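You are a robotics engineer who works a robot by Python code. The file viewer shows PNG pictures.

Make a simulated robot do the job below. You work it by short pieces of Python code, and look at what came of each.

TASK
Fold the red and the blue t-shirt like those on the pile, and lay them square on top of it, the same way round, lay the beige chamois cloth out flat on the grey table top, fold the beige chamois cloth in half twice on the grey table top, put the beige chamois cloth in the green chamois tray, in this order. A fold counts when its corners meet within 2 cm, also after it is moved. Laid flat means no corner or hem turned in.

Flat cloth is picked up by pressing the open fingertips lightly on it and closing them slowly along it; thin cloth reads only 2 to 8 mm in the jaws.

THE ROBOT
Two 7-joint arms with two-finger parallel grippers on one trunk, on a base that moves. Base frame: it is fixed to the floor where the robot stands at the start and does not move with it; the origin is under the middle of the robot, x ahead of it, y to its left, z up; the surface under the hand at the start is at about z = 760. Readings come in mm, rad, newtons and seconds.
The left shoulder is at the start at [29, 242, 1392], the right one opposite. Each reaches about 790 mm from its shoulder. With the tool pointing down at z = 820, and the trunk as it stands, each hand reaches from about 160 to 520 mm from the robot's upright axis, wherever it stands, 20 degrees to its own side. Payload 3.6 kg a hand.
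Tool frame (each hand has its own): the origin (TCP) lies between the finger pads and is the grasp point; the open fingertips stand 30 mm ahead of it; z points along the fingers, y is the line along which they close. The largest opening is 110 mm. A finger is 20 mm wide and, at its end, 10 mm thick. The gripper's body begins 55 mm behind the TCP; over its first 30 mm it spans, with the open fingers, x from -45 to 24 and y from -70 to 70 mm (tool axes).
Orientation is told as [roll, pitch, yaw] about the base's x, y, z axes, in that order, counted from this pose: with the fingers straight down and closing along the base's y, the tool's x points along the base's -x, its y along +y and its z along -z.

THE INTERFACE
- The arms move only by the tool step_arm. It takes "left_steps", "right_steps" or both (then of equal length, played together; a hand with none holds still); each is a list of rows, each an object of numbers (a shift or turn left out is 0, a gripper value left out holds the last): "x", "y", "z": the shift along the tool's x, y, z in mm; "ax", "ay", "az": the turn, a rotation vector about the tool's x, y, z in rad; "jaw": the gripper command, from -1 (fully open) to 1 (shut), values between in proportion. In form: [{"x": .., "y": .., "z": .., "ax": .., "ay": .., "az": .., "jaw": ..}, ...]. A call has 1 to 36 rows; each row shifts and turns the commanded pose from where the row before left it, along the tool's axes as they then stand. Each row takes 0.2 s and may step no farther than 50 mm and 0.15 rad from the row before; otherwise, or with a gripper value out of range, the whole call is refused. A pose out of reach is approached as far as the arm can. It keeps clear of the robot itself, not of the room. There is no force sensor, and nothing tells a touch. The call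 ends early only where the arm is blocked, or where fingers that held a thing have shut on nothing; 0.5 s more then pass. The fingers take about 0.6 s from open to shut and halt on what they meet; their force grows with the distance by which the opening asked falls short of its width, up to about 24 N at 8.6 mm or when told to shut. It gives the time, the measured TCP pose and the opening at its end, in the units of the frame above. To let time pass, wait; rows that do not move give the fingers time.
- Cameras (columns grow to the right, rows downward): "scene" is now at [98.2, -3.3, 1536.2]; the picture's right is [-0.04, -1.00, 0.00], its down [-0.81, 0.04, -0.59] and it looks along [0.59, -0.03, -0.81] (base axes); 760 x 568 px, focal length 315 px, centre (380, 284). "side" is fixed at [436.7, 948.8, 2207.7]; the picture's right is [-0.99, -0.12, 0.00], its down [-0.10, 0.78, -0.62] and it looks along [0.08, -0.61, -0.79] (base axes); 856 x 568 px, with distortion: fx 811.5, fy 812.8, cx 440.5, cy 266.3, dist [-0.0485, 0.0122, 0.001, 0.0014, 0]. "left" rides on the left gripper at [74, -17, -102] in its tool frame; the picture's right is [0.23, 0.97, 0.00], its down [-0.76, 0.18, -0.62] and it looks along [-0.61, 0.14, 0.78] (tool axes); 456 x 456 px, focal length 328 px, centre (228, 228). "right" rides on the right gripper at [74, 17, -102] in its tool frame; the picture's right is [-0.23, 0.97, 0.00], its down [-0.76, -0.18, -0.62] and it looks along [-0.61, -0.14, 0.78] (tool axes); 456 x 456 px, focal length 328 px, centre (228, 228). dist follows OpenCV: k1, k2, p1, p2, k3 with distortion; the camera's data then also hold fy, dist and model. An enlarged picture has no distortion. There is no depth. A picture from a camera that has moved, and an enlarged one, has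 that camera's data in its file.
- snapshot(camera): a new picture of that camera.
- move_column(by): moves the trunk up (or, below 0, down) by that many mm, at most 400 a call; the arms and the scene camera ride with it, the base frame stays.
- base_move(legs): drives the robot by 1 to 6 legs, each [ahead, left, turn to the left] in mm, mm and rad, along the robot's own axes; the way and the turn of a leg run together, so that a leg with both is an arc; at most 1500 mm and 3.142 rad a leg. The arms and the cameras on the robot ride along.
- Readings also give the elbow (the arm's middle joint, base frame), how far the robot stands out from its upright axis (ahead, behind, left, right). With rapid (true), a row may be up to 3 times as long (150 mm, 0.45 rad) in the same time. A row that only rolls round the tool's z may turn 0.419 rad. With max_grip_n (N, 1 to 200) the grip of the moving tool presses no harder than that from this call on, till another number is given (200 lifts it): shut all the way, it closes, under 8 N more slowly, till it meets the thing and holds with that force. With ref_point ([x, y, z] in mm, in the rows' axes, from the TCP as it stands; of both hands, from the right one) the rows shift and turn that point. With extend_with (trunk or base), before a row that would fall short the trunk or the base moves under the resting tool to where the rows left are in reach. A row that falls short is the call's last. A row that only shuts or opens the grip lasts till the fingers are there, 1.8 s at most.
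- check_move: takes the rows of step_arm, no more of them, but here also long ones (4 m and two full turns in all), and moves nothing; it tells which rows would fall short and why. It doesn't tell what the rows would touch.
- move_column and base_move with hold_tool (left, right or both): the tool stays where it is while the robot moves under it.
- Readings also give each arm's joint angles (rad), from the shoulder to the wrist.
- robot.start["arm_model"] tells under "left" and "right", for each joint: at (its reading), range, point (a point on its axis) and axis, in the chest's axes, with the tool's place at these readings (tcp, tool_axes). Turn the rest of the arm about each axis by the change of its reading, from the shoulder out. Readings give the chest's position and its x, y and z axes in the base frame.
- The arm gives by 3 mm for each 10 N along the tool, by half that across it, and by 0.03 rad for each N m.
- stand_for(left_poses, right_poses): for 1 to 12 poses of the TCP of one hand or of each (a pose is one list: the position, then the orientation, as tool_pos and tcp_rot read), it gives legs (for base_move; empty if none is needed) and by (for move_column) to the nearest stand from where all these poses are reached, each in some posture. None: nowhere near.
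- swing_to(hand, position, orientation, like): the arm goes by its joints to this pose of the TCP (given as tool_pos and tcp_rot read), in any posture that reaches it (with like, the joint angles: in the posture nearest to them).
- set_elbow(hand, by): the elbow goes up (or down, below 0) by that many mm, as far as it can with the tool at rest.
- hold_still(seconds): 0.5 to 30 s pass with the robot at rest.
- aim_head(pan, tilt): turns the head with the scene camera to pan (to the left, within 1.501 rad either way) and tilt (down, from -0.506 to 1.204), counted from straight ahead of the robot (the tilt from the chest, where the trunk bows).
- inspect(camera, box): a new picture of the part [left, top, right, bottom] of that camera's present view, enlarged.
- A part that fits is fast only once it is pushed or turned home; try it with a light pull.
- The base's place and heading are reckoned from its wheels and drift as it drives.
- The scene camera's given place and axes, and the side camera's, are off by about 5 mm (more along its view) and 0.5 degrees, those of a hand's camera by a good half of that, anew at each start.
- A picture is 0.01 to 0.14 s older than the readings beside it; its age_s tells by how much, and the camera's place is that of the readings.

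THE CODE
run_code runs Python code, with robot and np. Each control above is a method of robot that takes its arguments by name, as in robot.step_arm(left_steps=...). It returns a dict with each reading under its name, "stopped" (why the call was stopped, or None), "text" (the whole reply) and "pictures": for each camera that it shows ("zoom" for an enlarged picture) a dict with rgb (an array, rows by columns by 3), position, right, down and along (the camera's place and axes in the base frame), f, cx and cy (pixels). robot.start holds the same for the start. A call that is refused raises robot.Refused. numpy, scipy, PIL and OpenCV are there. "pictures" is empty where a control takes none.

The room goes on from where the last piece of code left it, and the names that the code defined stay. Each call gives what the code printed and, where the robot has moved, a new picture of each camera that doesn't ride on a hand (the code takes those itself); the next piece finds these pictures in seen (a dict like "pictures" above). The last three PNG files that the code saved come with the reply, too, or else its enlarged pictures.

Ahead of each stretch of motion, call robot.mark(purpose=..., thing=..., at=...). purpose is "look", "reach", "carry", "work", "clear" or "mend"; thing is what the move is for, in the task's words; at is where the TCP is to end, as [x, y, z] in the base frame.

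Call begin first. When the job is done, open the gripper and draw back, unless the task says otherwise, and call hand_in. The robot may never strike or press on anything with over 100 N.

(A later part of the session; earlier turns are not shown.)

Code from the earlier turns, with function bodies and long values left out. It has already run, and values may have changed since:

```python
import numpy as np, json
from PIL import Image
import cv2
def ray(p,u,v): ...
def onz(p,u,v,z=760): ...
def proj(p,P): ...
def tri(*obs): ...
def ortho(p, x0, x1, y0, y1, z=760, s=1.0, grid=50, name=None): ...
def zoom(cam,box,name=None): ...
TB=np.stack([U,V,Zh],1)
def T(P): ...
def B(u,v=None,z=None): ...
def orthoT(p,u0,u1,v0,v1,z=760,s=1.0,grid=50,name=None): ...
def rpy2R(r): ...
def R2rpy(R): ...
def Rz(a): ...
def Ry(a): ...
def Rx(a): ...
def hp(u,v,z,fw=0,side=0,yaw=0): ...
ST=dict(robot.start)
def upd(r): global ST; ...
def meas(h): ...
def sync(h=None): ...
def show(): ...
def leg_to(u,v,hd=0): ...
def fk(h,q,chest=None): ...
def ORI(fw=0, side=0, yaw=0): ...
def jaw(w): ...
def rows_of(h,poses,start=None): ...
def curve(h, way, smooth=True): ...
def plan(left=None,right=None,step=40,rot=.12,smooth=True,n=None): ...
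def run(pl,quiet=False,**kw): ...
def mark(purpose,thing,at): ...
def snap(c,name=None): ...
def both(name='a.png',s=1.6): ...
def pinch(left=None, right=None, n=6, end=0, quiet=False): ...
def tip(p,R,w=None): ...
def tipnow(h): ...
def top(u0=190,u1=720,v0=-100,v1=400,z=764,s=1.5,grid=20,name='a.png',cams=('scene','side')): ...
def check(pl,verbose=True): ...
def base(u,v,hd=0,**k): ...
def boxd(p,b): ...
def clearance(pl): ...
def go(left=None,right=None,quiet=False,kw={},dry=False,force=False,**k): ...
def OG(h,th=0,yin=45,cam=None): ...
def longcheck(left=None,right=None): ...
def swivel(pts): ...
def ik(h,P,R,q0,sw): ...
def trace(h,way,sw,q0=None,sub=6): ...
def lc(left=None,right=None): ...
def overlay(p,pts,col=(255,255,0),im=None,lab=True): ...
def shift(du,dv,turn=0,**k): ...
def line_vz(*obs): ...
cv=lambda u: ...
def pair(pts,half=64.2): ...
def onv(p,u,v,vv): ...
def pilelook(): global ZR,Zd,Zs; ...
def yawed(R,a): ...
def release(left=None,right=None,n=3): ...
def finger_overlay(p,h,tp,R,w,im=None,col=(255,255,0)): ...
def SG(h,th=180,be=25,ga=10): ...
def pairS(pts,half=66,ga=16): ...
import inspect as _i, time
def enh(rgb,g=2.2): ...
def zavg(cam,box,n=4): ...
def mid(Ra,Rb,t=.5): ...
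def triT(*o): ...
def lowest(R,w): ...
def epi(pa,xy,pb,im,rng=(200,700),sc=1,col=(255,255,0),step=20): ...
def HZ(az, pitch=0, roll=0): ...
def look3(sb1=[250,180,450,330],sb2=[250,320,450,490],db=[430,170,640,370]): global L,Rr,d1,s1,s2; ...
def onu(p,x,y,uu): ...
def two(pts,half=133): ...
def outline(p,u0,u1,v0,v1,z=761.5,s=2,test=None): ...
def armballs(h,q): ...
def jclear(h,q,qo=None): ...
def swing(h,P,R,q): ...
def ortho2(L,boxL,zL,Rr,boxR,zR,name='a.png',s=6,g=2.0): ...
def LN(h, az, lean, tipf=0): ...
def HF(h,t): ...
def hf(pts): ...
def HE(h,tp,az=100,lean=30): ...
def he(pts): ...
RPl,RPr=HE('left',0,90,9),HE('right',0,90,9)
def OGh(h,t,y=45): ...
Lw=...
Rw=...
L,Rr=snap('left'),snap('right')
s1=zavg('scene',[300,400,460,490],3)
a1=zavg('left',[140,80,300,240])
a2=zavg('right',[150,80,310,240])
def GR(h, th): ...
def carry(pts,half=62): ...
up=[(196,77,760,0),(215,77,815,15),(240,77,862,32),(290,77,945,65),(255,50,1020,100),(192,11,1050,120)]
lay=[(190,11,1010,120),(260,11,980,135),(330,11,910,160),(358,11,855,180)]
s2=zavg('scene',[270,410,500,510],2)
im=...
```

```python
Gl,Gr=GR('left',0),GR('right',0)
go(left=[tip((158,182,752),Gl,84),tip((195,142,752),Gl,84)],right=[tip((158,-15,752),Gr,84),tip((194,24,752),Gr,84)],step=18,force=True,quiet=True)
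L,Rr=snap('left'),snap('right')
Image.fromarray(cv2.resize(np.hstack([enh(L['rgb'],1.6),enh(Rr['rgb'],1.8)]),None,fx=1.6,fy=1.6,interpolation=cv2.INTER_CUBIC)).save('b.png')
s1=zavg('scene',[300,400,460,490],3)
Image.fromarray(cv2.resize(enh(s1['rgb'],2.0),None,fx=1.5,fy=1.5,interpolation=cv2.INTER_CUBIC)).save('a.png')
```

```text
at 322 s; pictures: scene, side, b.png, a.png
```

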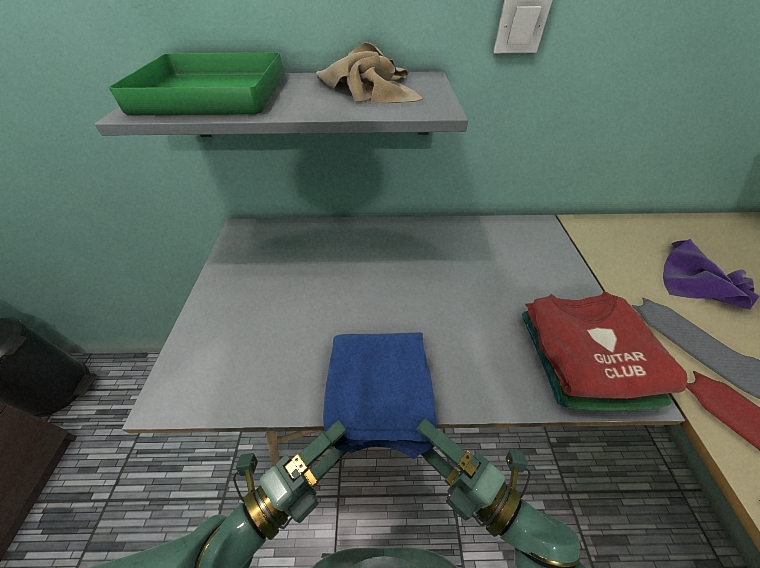

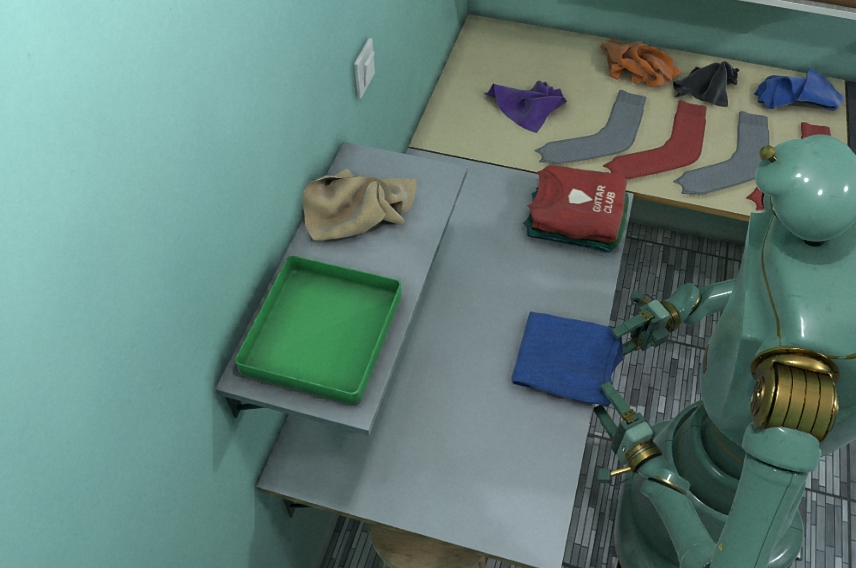

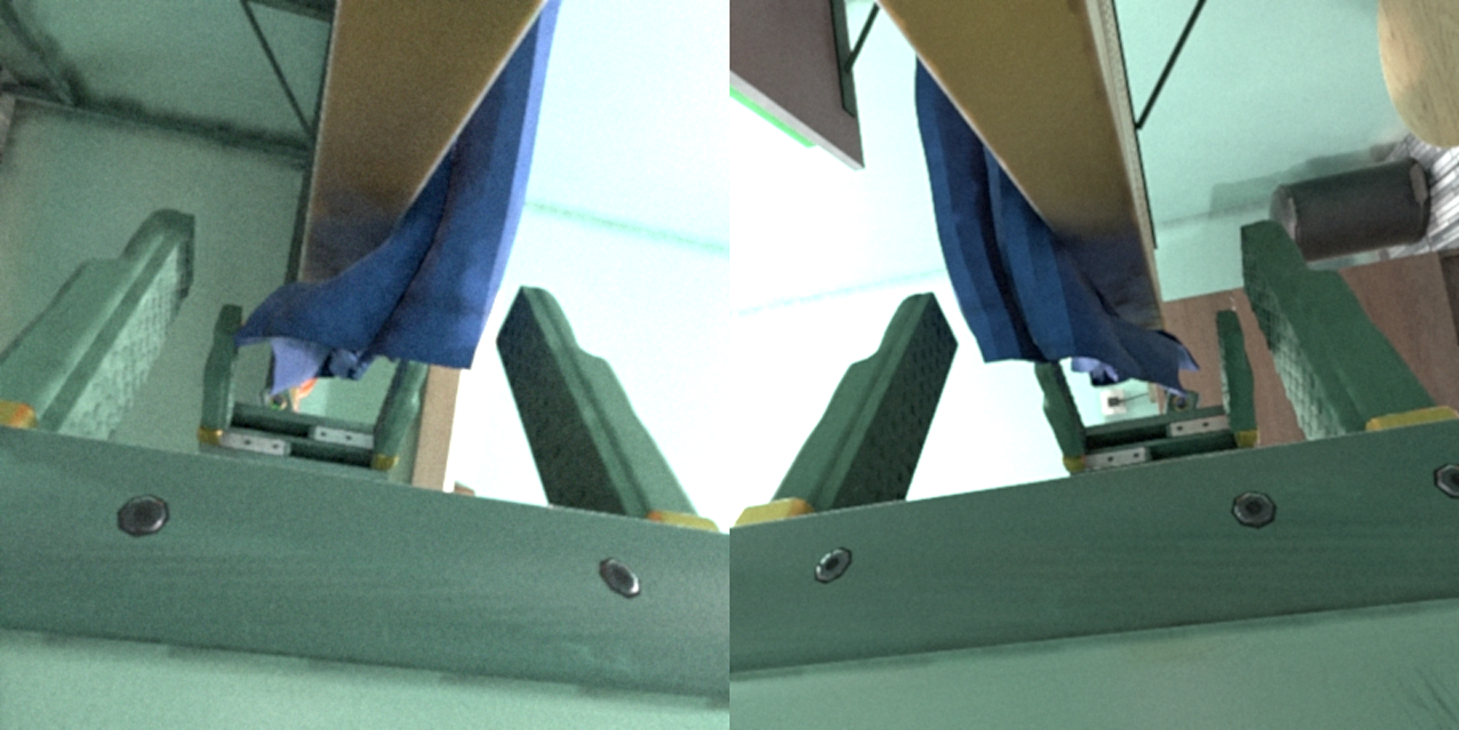

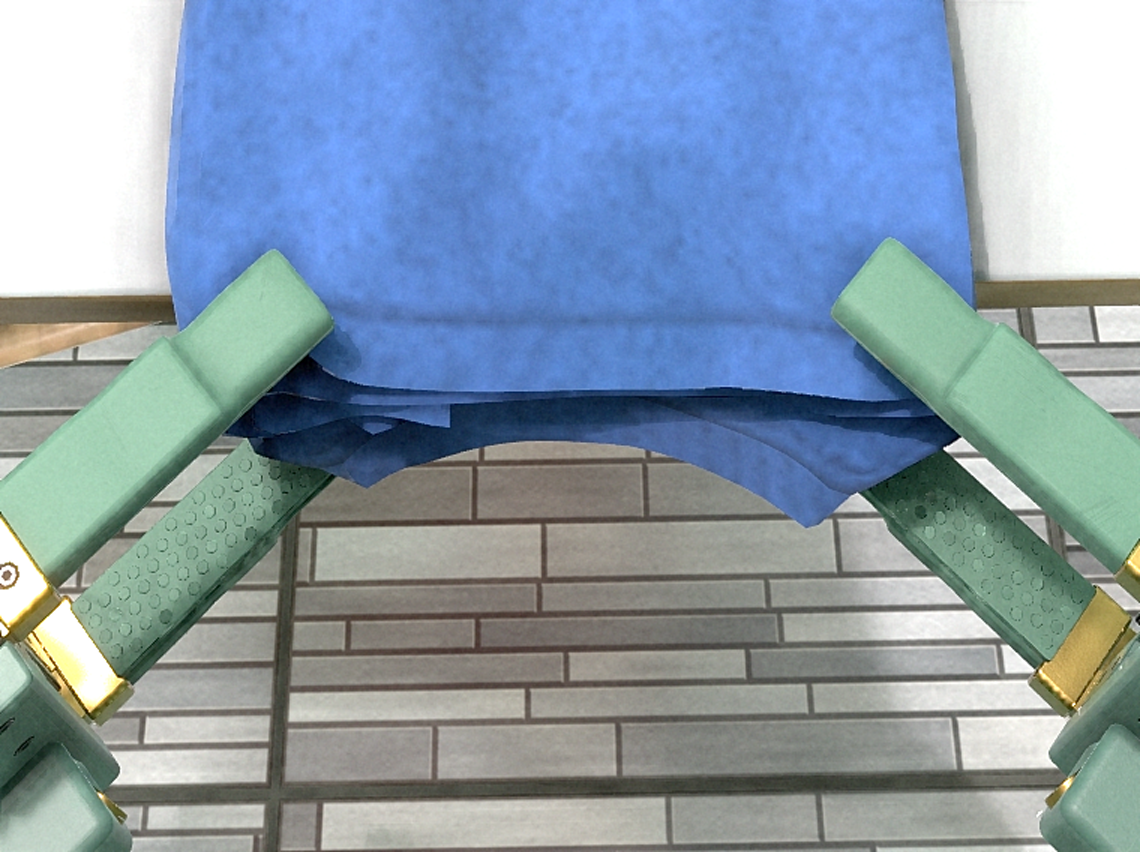

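```python
go(left=[tip((194,143,775),Gl,32)],right=[tip((193,23,775),Gr,32)],n=6,force=True,quiet=True)
L,Rr=snap('left'),snap('right')
Image.fromarray(cv2.resize(np.hstack([enh(L['rgb'],1.6),enh(Rr['rgb'],1.8)]),None,fx=1.6,fy=1.6,interpolation=cv2.INTER_CUBIC)).save('c.png')
pinch(left=tip((194,143,764),Gl)[0],right=tip((193,23,764),Gr)[0],n=5)
L,Rr=snap('left'),snap('right')
Image.fromarray(cv2.resize(np.hstack([enh(L['rgb'],1.6),enh(Rr['rgb'],1.8)]),None,fx=1.6,fy=1.6,interpolation=cv2.INTER_CUBIC)).save('b.png')
s1=zavg('scene',[300,400,460,490],3)
Image.fromarray(cv2.resize(enh(s1['rgb'],2.0),None,fx=1.5,fy=1.5,interpolation=cv2.INTER_CUBIC)).save('a.png')
```

```text
left tcp [173.8 164.1 764.3] cmd [173.5 164.9 764. ] open 8.8 elbow [-45.7 525.9 926. ] q [0.157, 0.806, -1.243, 1.843, -1.983, -0.726, 1.143]
right tcp [172.9   1.  764.5] cmd [172.5   1.1 764. ] open 8.4 elbow [-201.9 -221.9  892.9] q [-0.431, 0.211, -0.265, 1.845, -1.15, 0.696, -0.85]
t 325.2 stopped None base [-132.6   76.6] -0.12 chest [ -72.    77.6 1165.2]
at 326 s; pictures: scene, side, c.png, b.png, a.png
```

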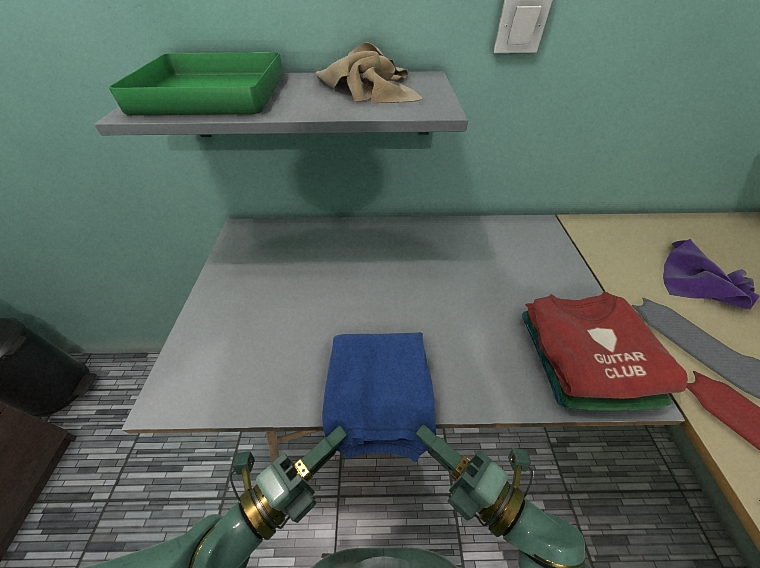

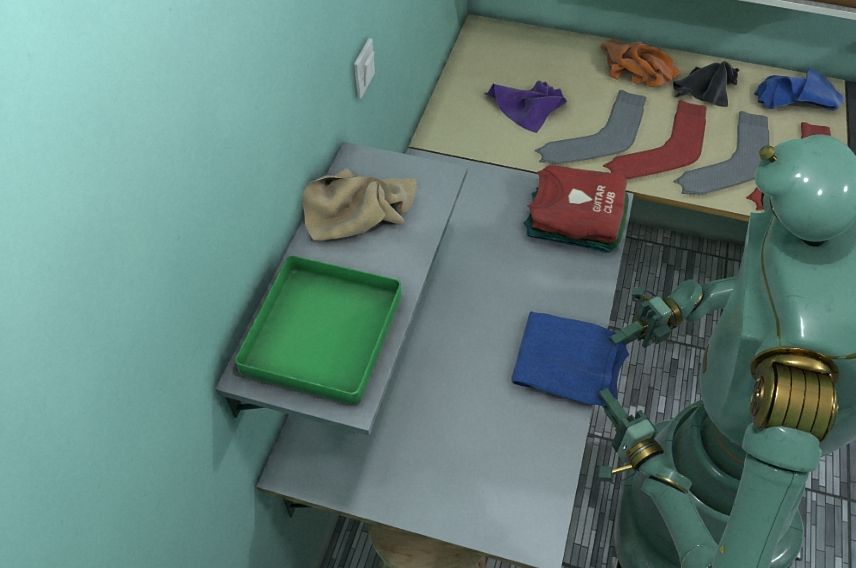

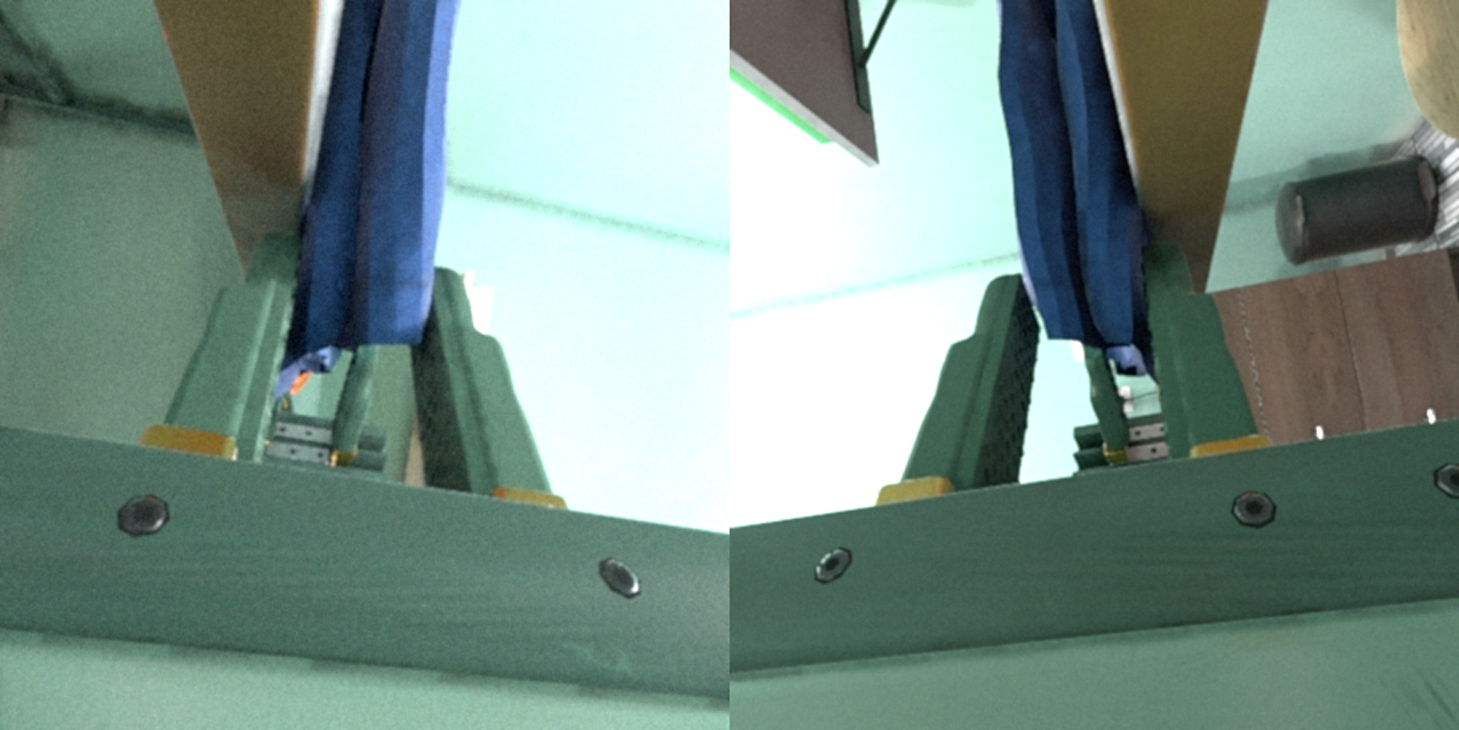

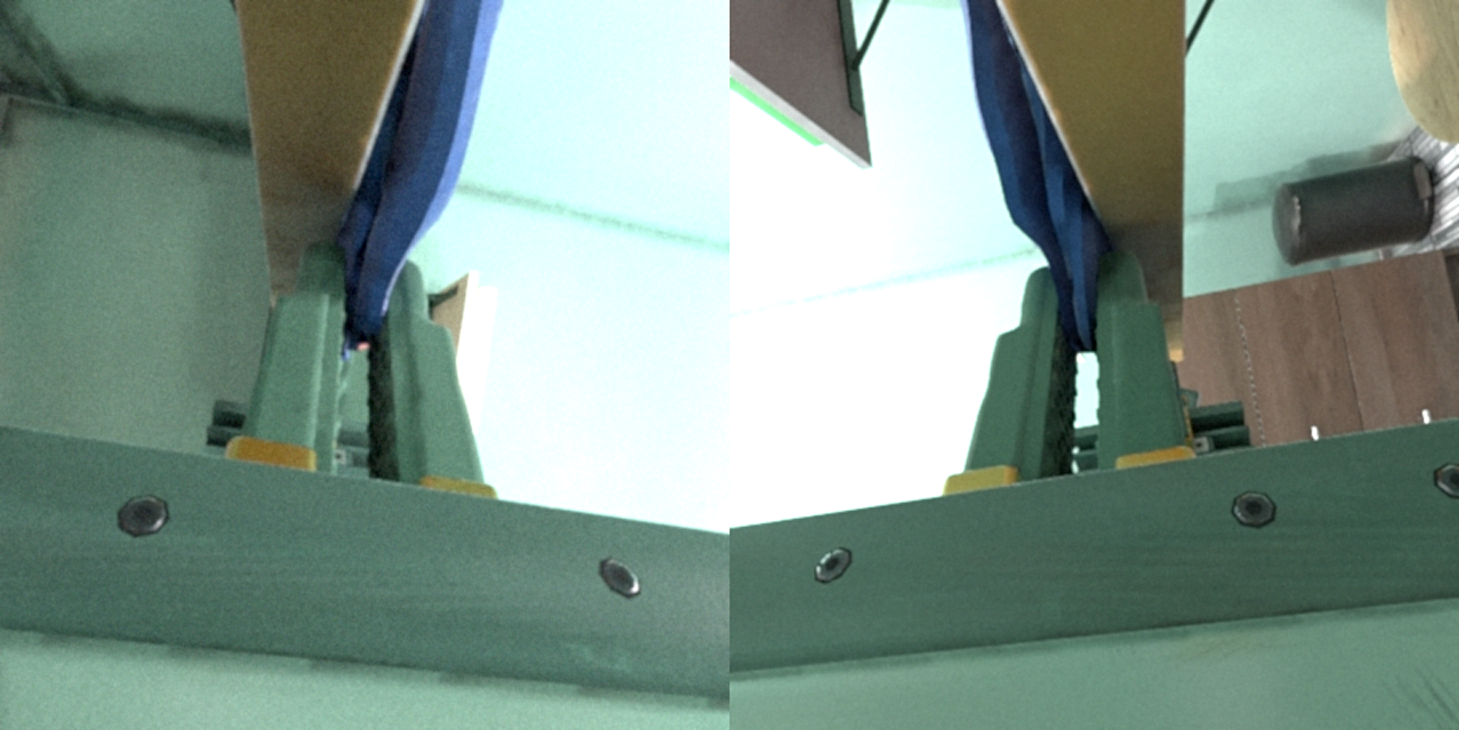

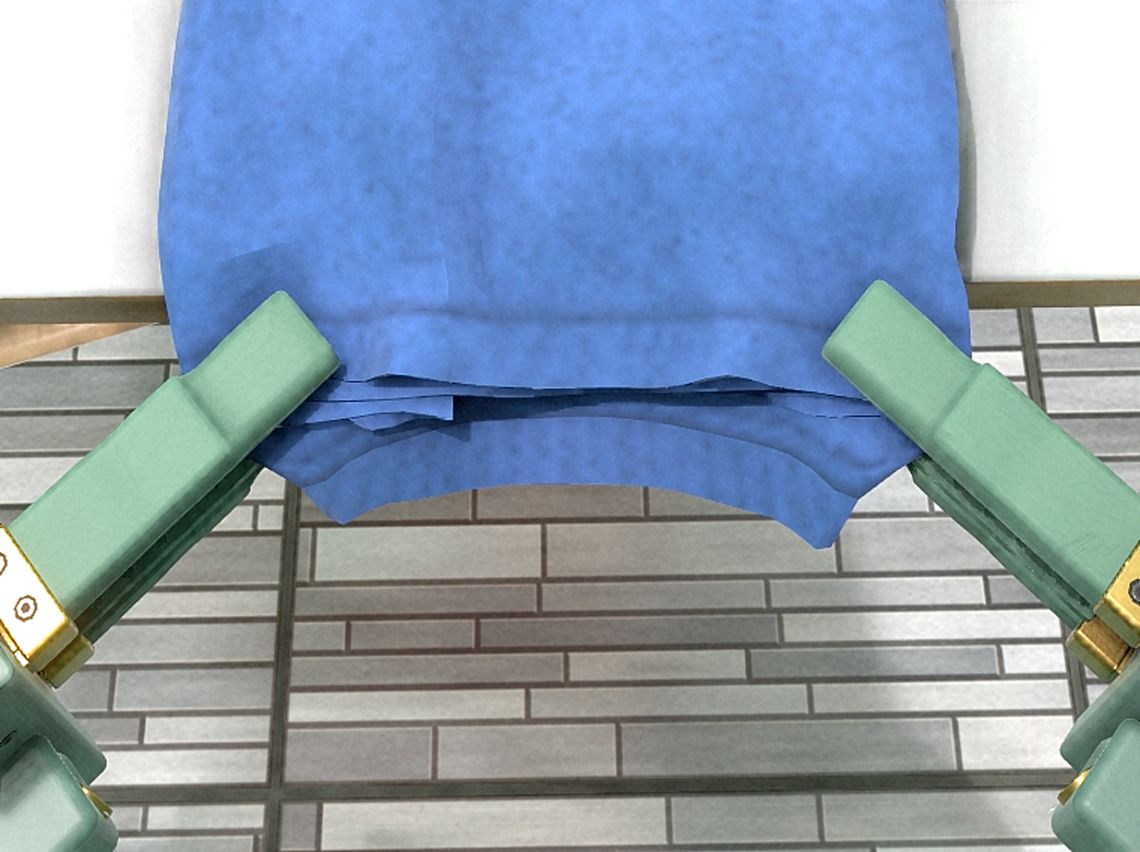

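```python
def carry(pts,half=60.5,du=0.5): return [tip((u+du,v+half,z),GR('left',t),0) for u,v,z,t in pts],[tip((u-du,v-half,z),GR('right',t),0) for u,v,z,t in pts]
mark('carry','blue t-shirt',(405,-315,860))
up=[(205,83,812,12),(238,83,862,32),(290,80,945,65),(258,50,1018,100),(195,15,1045,118)]
Lw,Rw=carry(up);go(left=Lw,right=Rw,step=32,force=True)
print(ST['left_opening'],ST['right_opening'])
for k in ST:
    if 'stands out' in k or 'upright' in k: print(k,ST[k])
```

```text
left tcp [ 205.4   96.3 1062.4] cmd [ 205.1   97.4 1063.1] open 8.4 elbow [ 192.8  513.7 1164.9] q [1.749, 0.764, -1.522, 2.182, 2.471, -1.018, 0.12]
right tcp [ 203.8  -67.8 1063.8] cmd [ 204.1  -67.4 1063.1] open 8.0 elbow [  93.3 -441.1 1155. ] q [1.669, 1.18, -1.429, 2.225, 2.758, -1.328, -0.094]
t 330.6 stopped None base [-132.5   76.7] -0.12 chest [ -71.4   77.8 1164.7]
8.4 8.0
stands out [460.0, 310.0, 500.0, 590.0]
at 331 s; pictures: scene, side
```

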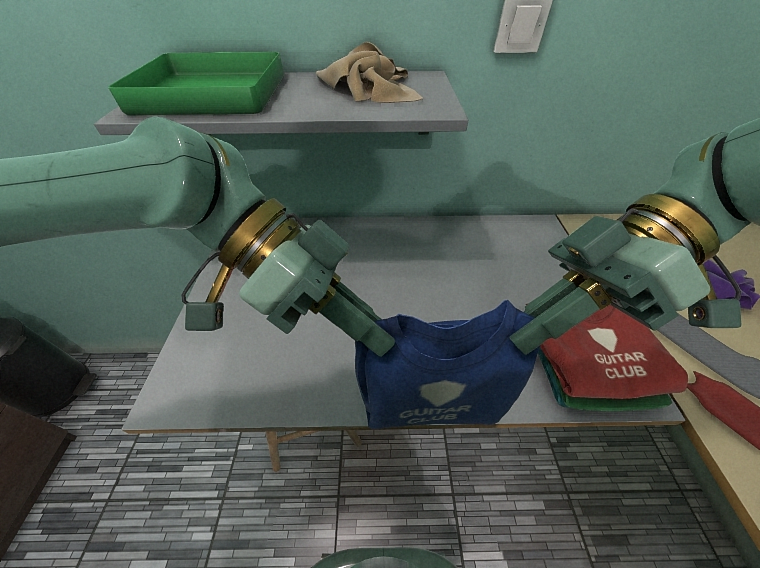

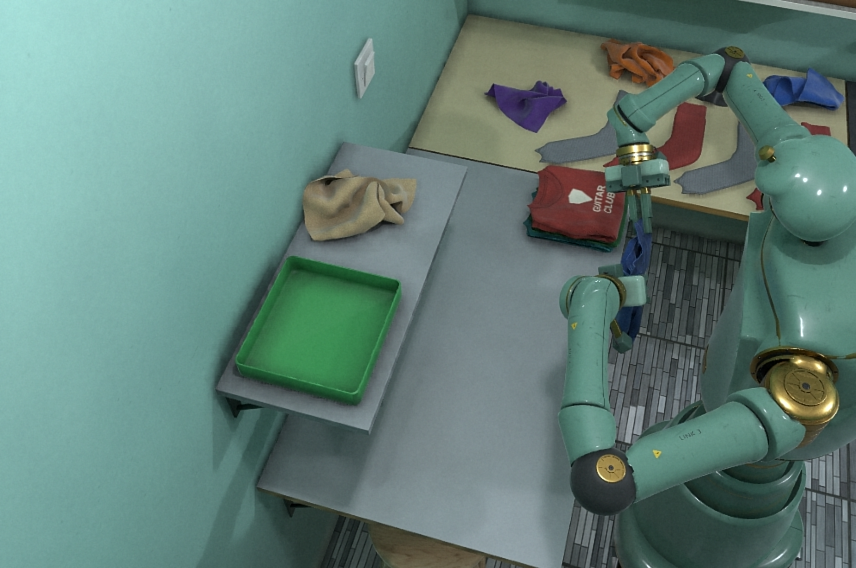

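```python
r=upd(robot.set_elbow(hand='right',by=-150));print(r['stopped'],ST['stands out']);show()
lay=[(175,11,1010,120),(200,11,985,125),(260,11,960,140),(320,11,905,165),(355,11,850,180)]
print(lc(*carry(lay)))
trace('right',carry(lay)[1],swivel(fk('right',ST['right_joint angles'])[2]));
```

```text
None [450.0, 310.0, 500.0, 540.0]
left tcp [ 205.2   95.9 1062.5] cmd [ 205.1   97.4 1063.1] open 8.4 elbow [ 192.5  514.9 1169. ] q [1.763, 0.764, -1.541, 2.182, 2.478, -1.002, 0.106]
right tcp [ 203.7  -68.1 1062.9] cmd [ 204.1  -67.4 1063.1] open 8.0 elbow [ 109.  -384.1 1009. ] q [0.862, 0.82, -0.408, 2.22, 2.693, -1.95, 0.522]
t 334.9 stopped None base [-132.6   76.6] -0.12 chest [ -71.9   77.5 1165.4]
every row is in reach
0 [ 0.68  0.82 -0.35  2.27  2.64 -1.95  0.49] 0 [  79.7 -386.3  985. ]
1 [ 0.7   0.79 -0.42  2.15  2.62 -1.99  0.47] 0 [  85.9 -376.6  978. ]
2 [ 0.84  0.69 -0.57  1.82  2.68 -2.11  0.54] 0 [ 123.1 -351.5  982.7]
3 [ 0.97  0.53 -0.71  1.32  2.77 -2.29  0.67] 0 [ 163.1 -306.4  984.9]
4 [ 1.08  0.36 -0.79  0.8   2.8  -2.44  0.65] 0 [ 196.5 -254.   994.7]
at 335 s; pictures: scene, side
```

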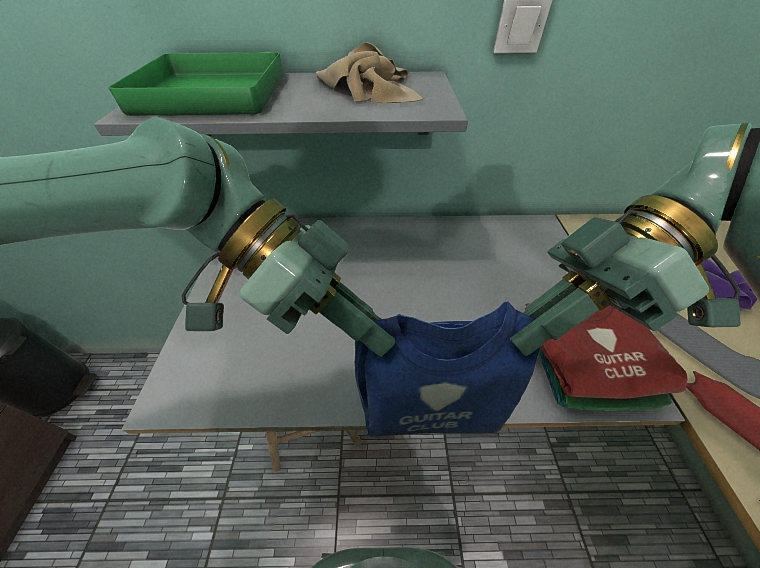

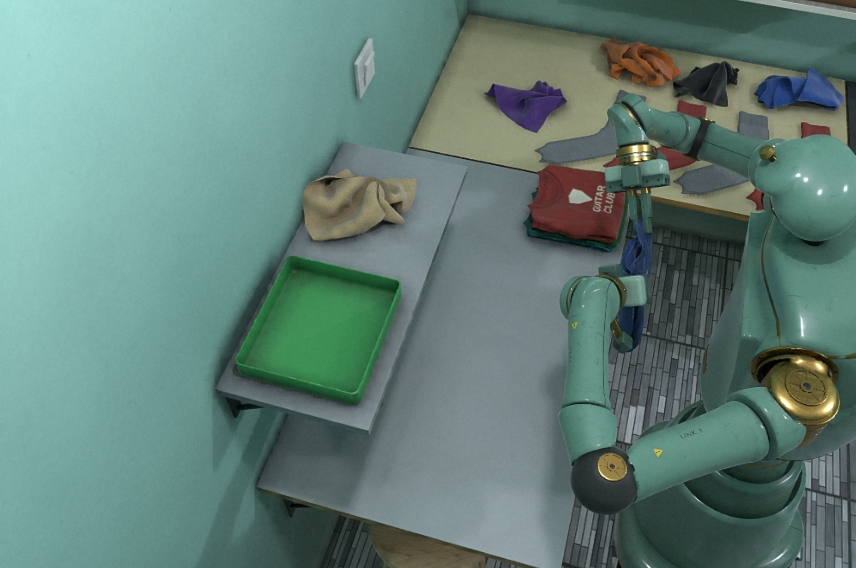

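```python
shift(52,-322)
time.sleep(2)
ps=top(170,480,-450,-190,s=2.4,grid=20,z=820)
L,Rr=both('b.png')
```

```text
left tcp [ 256.3 -223.5 1063.1] cmd [ 256.3 -223.5 1063.1] open 8.4 elbow [ 239.3  194.2 1168.8] q [1.765, 0.766, -1.541, 2.182, 2.478, -1.004, 0.108]
right tcp [ 256.5 -387.6 1063.1] cmd [ 256.5 -387.6 1063.1] open 8.0 elbow [ 165.  -705.3 1009.9] q [0.864, 0.82, -0.412, 2.218, 2.695, -1.95, 0.52]
t 337.4 stopped None base [ -78.1 -244. ] 0.57 chest [ -20.6 -244.3 1165.3]
at 338 s; pictures: scene, side, a.png, b.png
```

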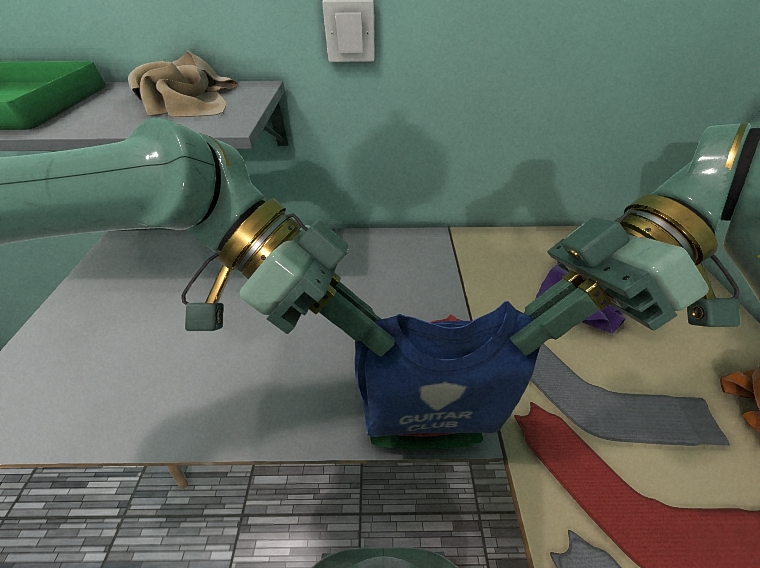

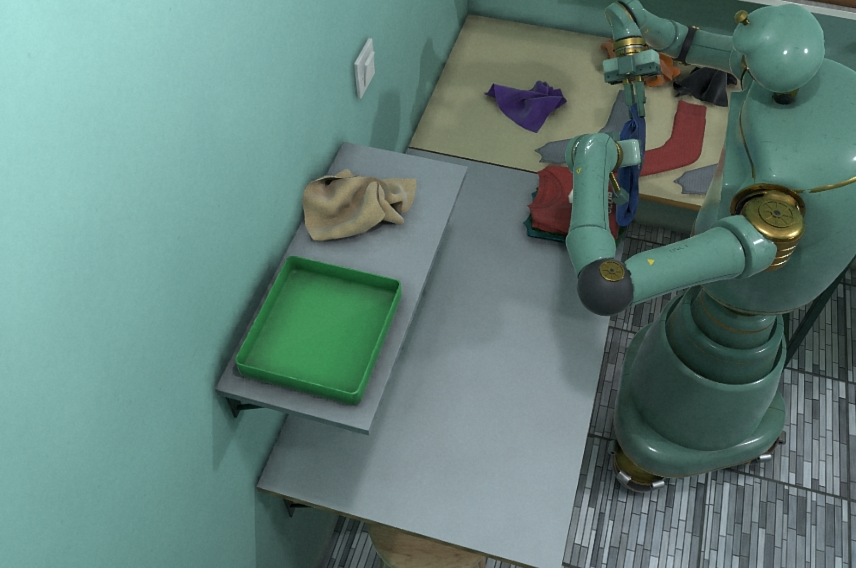

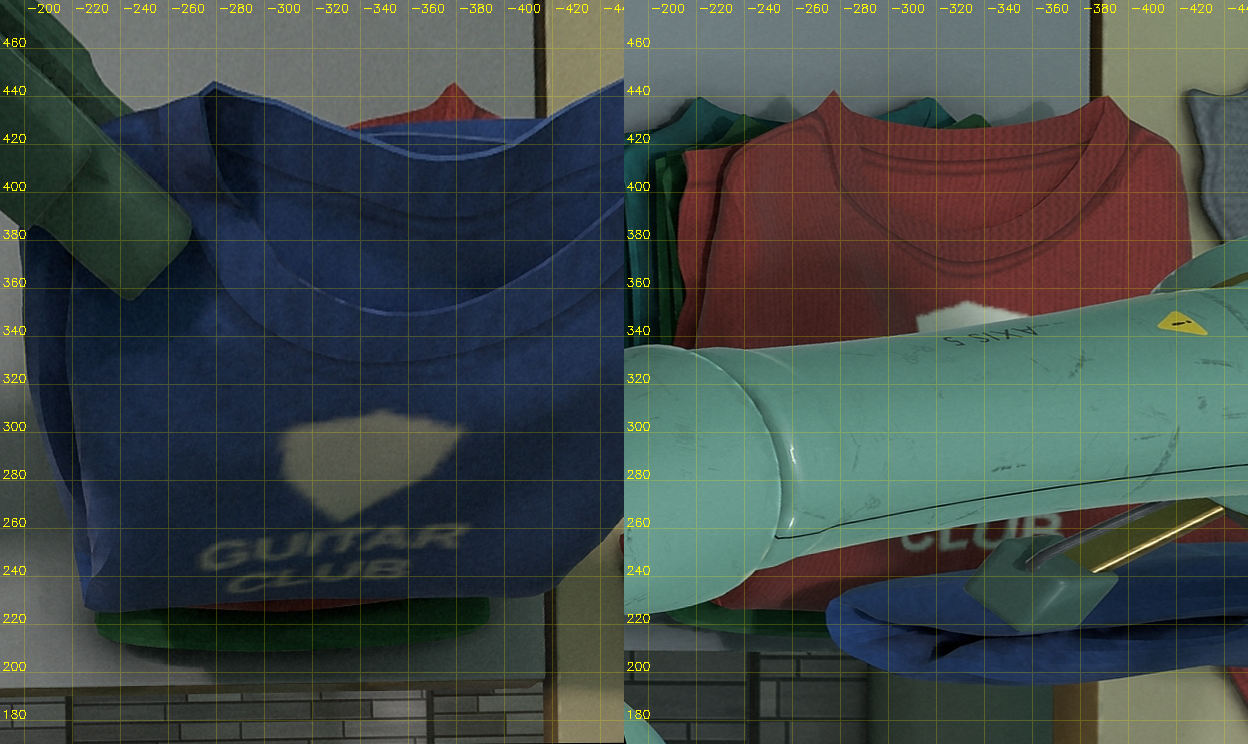

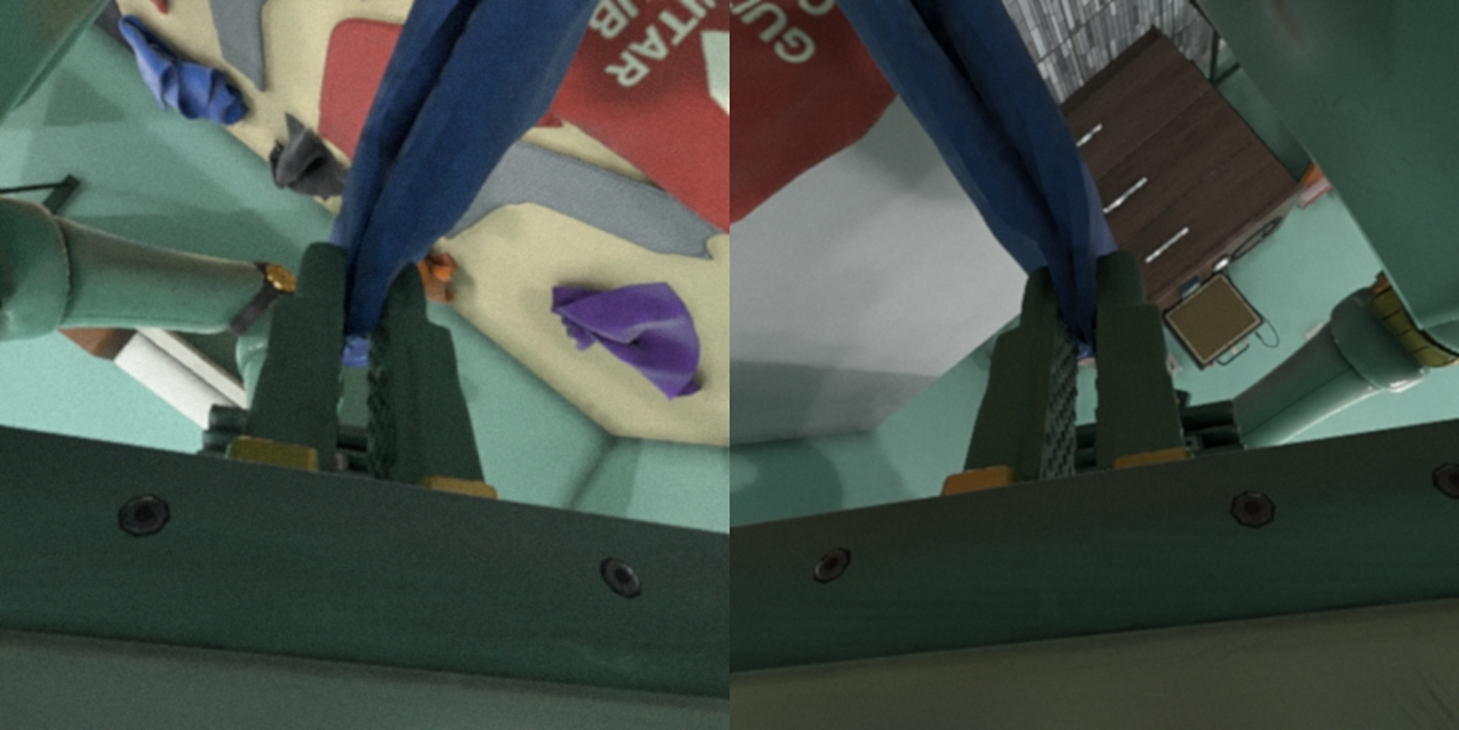

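```python
print(tipnow('left'),tipnow('right'))
Lw,Rw=carry([(232,-306,1030,117),(230,-306,997,115)]);go(left=Lw,right=Rw,step=16)
time.sleep(1)
s1=zavg('scene',[340,380,540,480],2);d1=zavg('side',[570,150,680,270],2)
Image.fromarray(cv2.resize(enh(s1['rgb'],2.0),None,fx=1.5,fy=1.5,interpolation=cv2.INTER_CUBIC)).save('a.png')
Image.fromarray(cv2.resize(enh(d1['rgb'],1.7),None,fx=1.4,fy=1.4,interpolation=cv2.INTER_CUBIC)).save('b.png')
L,Rr=both('c.png')
```

```text
[ 246.9 -245.4 1044.9] [ 246.7 -365.8 1045. ]
left tcp [ 238.9 -224.6 1015.2] cmd [ 239.1 -223.6 1015.5] open 8.4 elbow [ 235.9  197.6 1144. ] q [1.672, 0.782, -1.602, 2.264, 2.258, -0.897, 0.093]
right tcp [ 238.  -389.3 1015. ] cmd [ 238.1 -388.4 1015.5] open 8.0 elbow [ 125.8 -708.2  977.9] q [0.63, 0.822, -0.326, 2.314, 2.541, -1.918, 0.414]
t 338.9 stopped None base [ -78.1 -244.1] 0.57 chest [ -20.1 -245.6 1164.9]
at 340 s; pictures: scene, side, a.png, b.png, c.png
```

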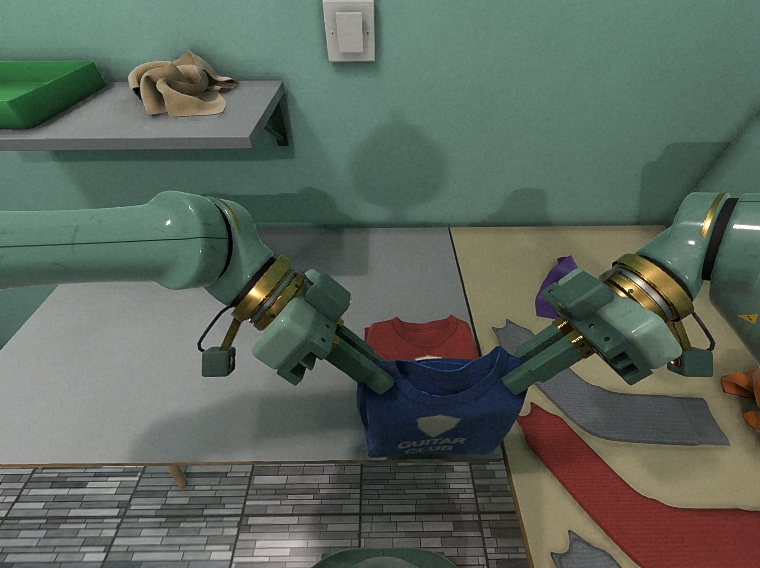

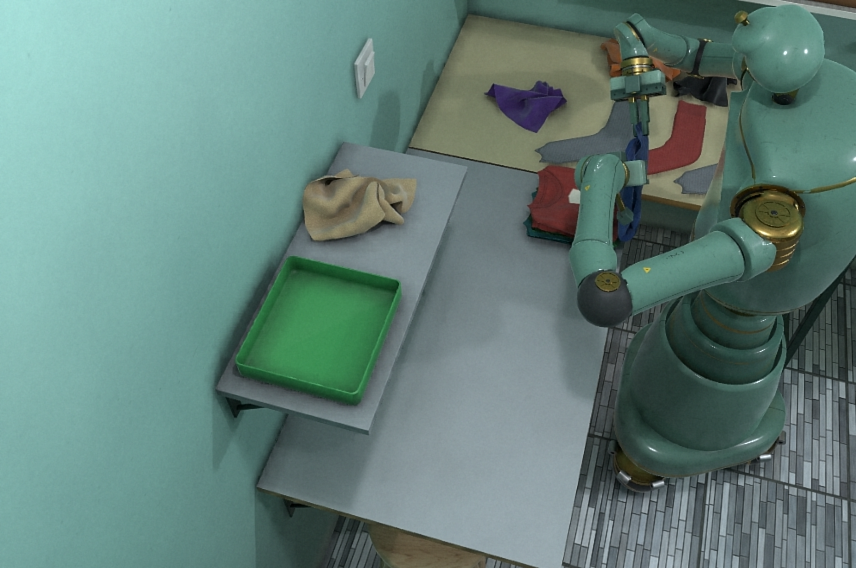

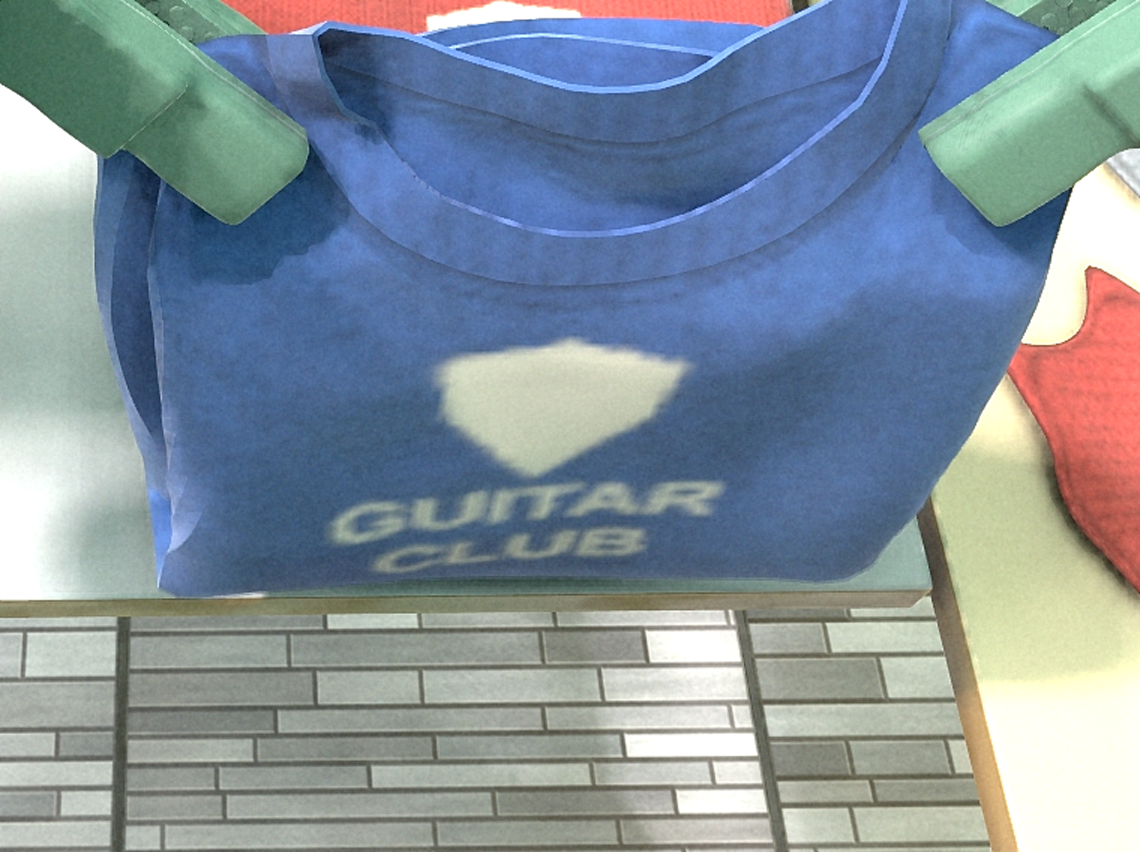

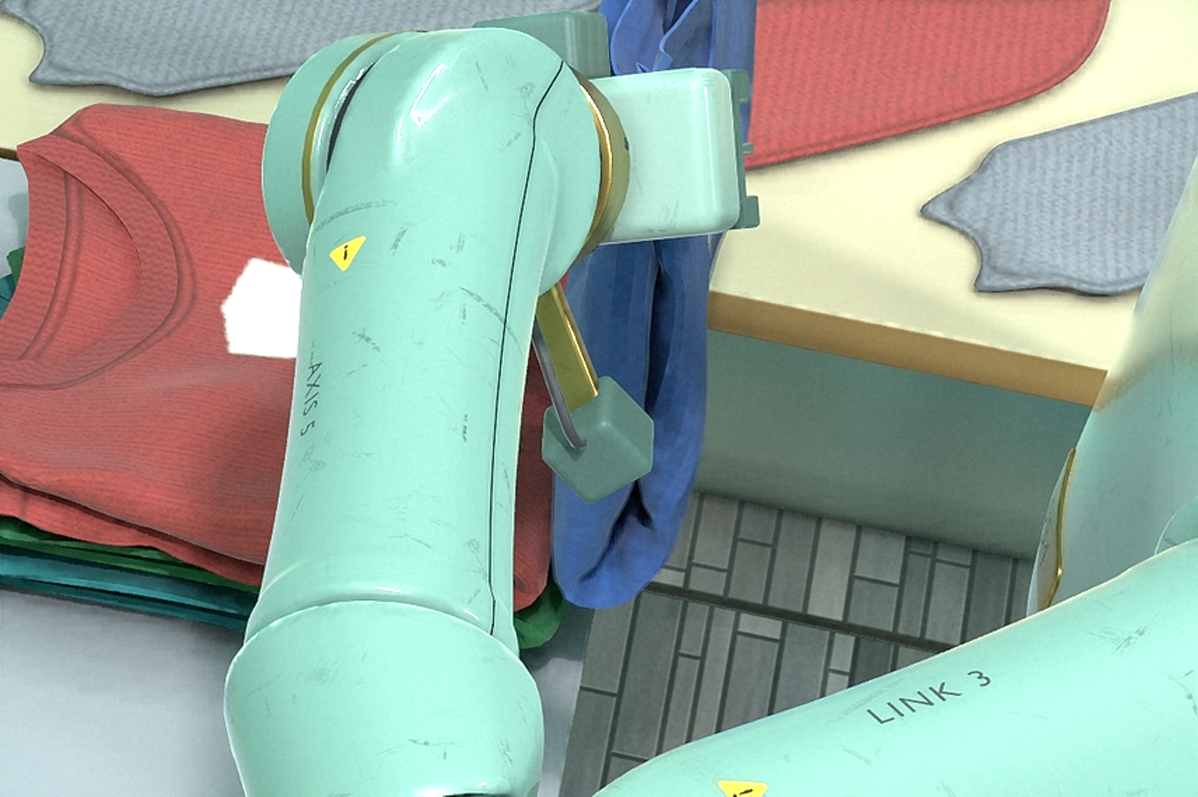

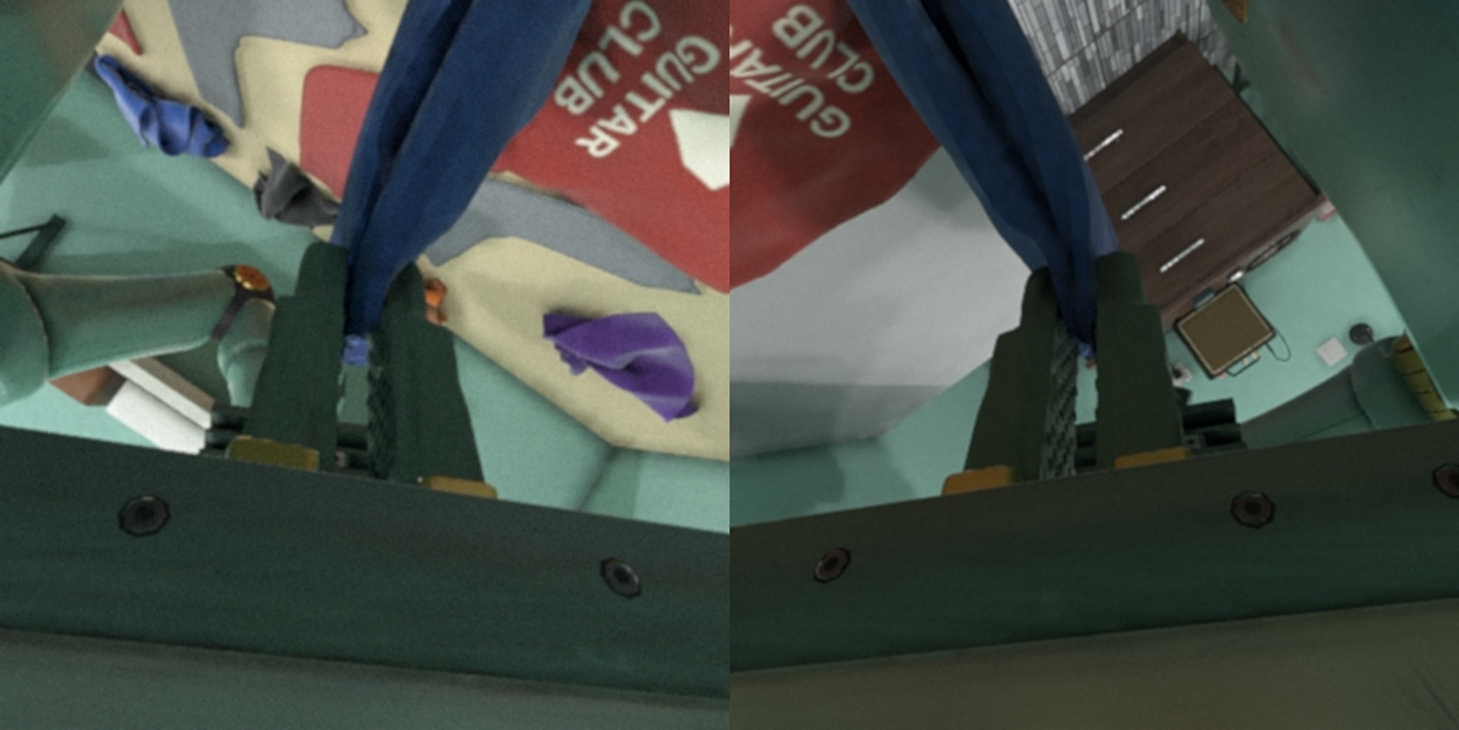

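```python
Lw,Rw=carry([(262,-306,990,118),(300,-306,968,126),(342,-306,933,142),(378,-306,888,164)]);go(left=Lw,right=Rw,step=22)
ps=top(170,480,-450,-190,s=2.4,grid=20,z=830)
L,Rr=both('b.png')
```

```text
left tcp [ 394.  -224.2  902.4] cmd [ 393.9 -224.2  902.5] open 8.4 elbow [ 273.    93.3 1051.1] q [1.346, 0.396, -1.452, 1.196, 2.81, -1.606, 0.187]
right tcp [ 393.1 -388.5  902.2] cmd [ 392.9 -387.8  902.5] open 8.0 elbow [ 220.1 -629.1  990.1] q [0.997, 0.546, -0.796, 1.267, 2.733, -2.196, 0.538]
t 342.5 stopped None base [ -78.1 -244.1] 0.57 chest [ -20.4 -245.3 1165.5]
at 344 s; pictures: scene, side, a.png, b.png
```

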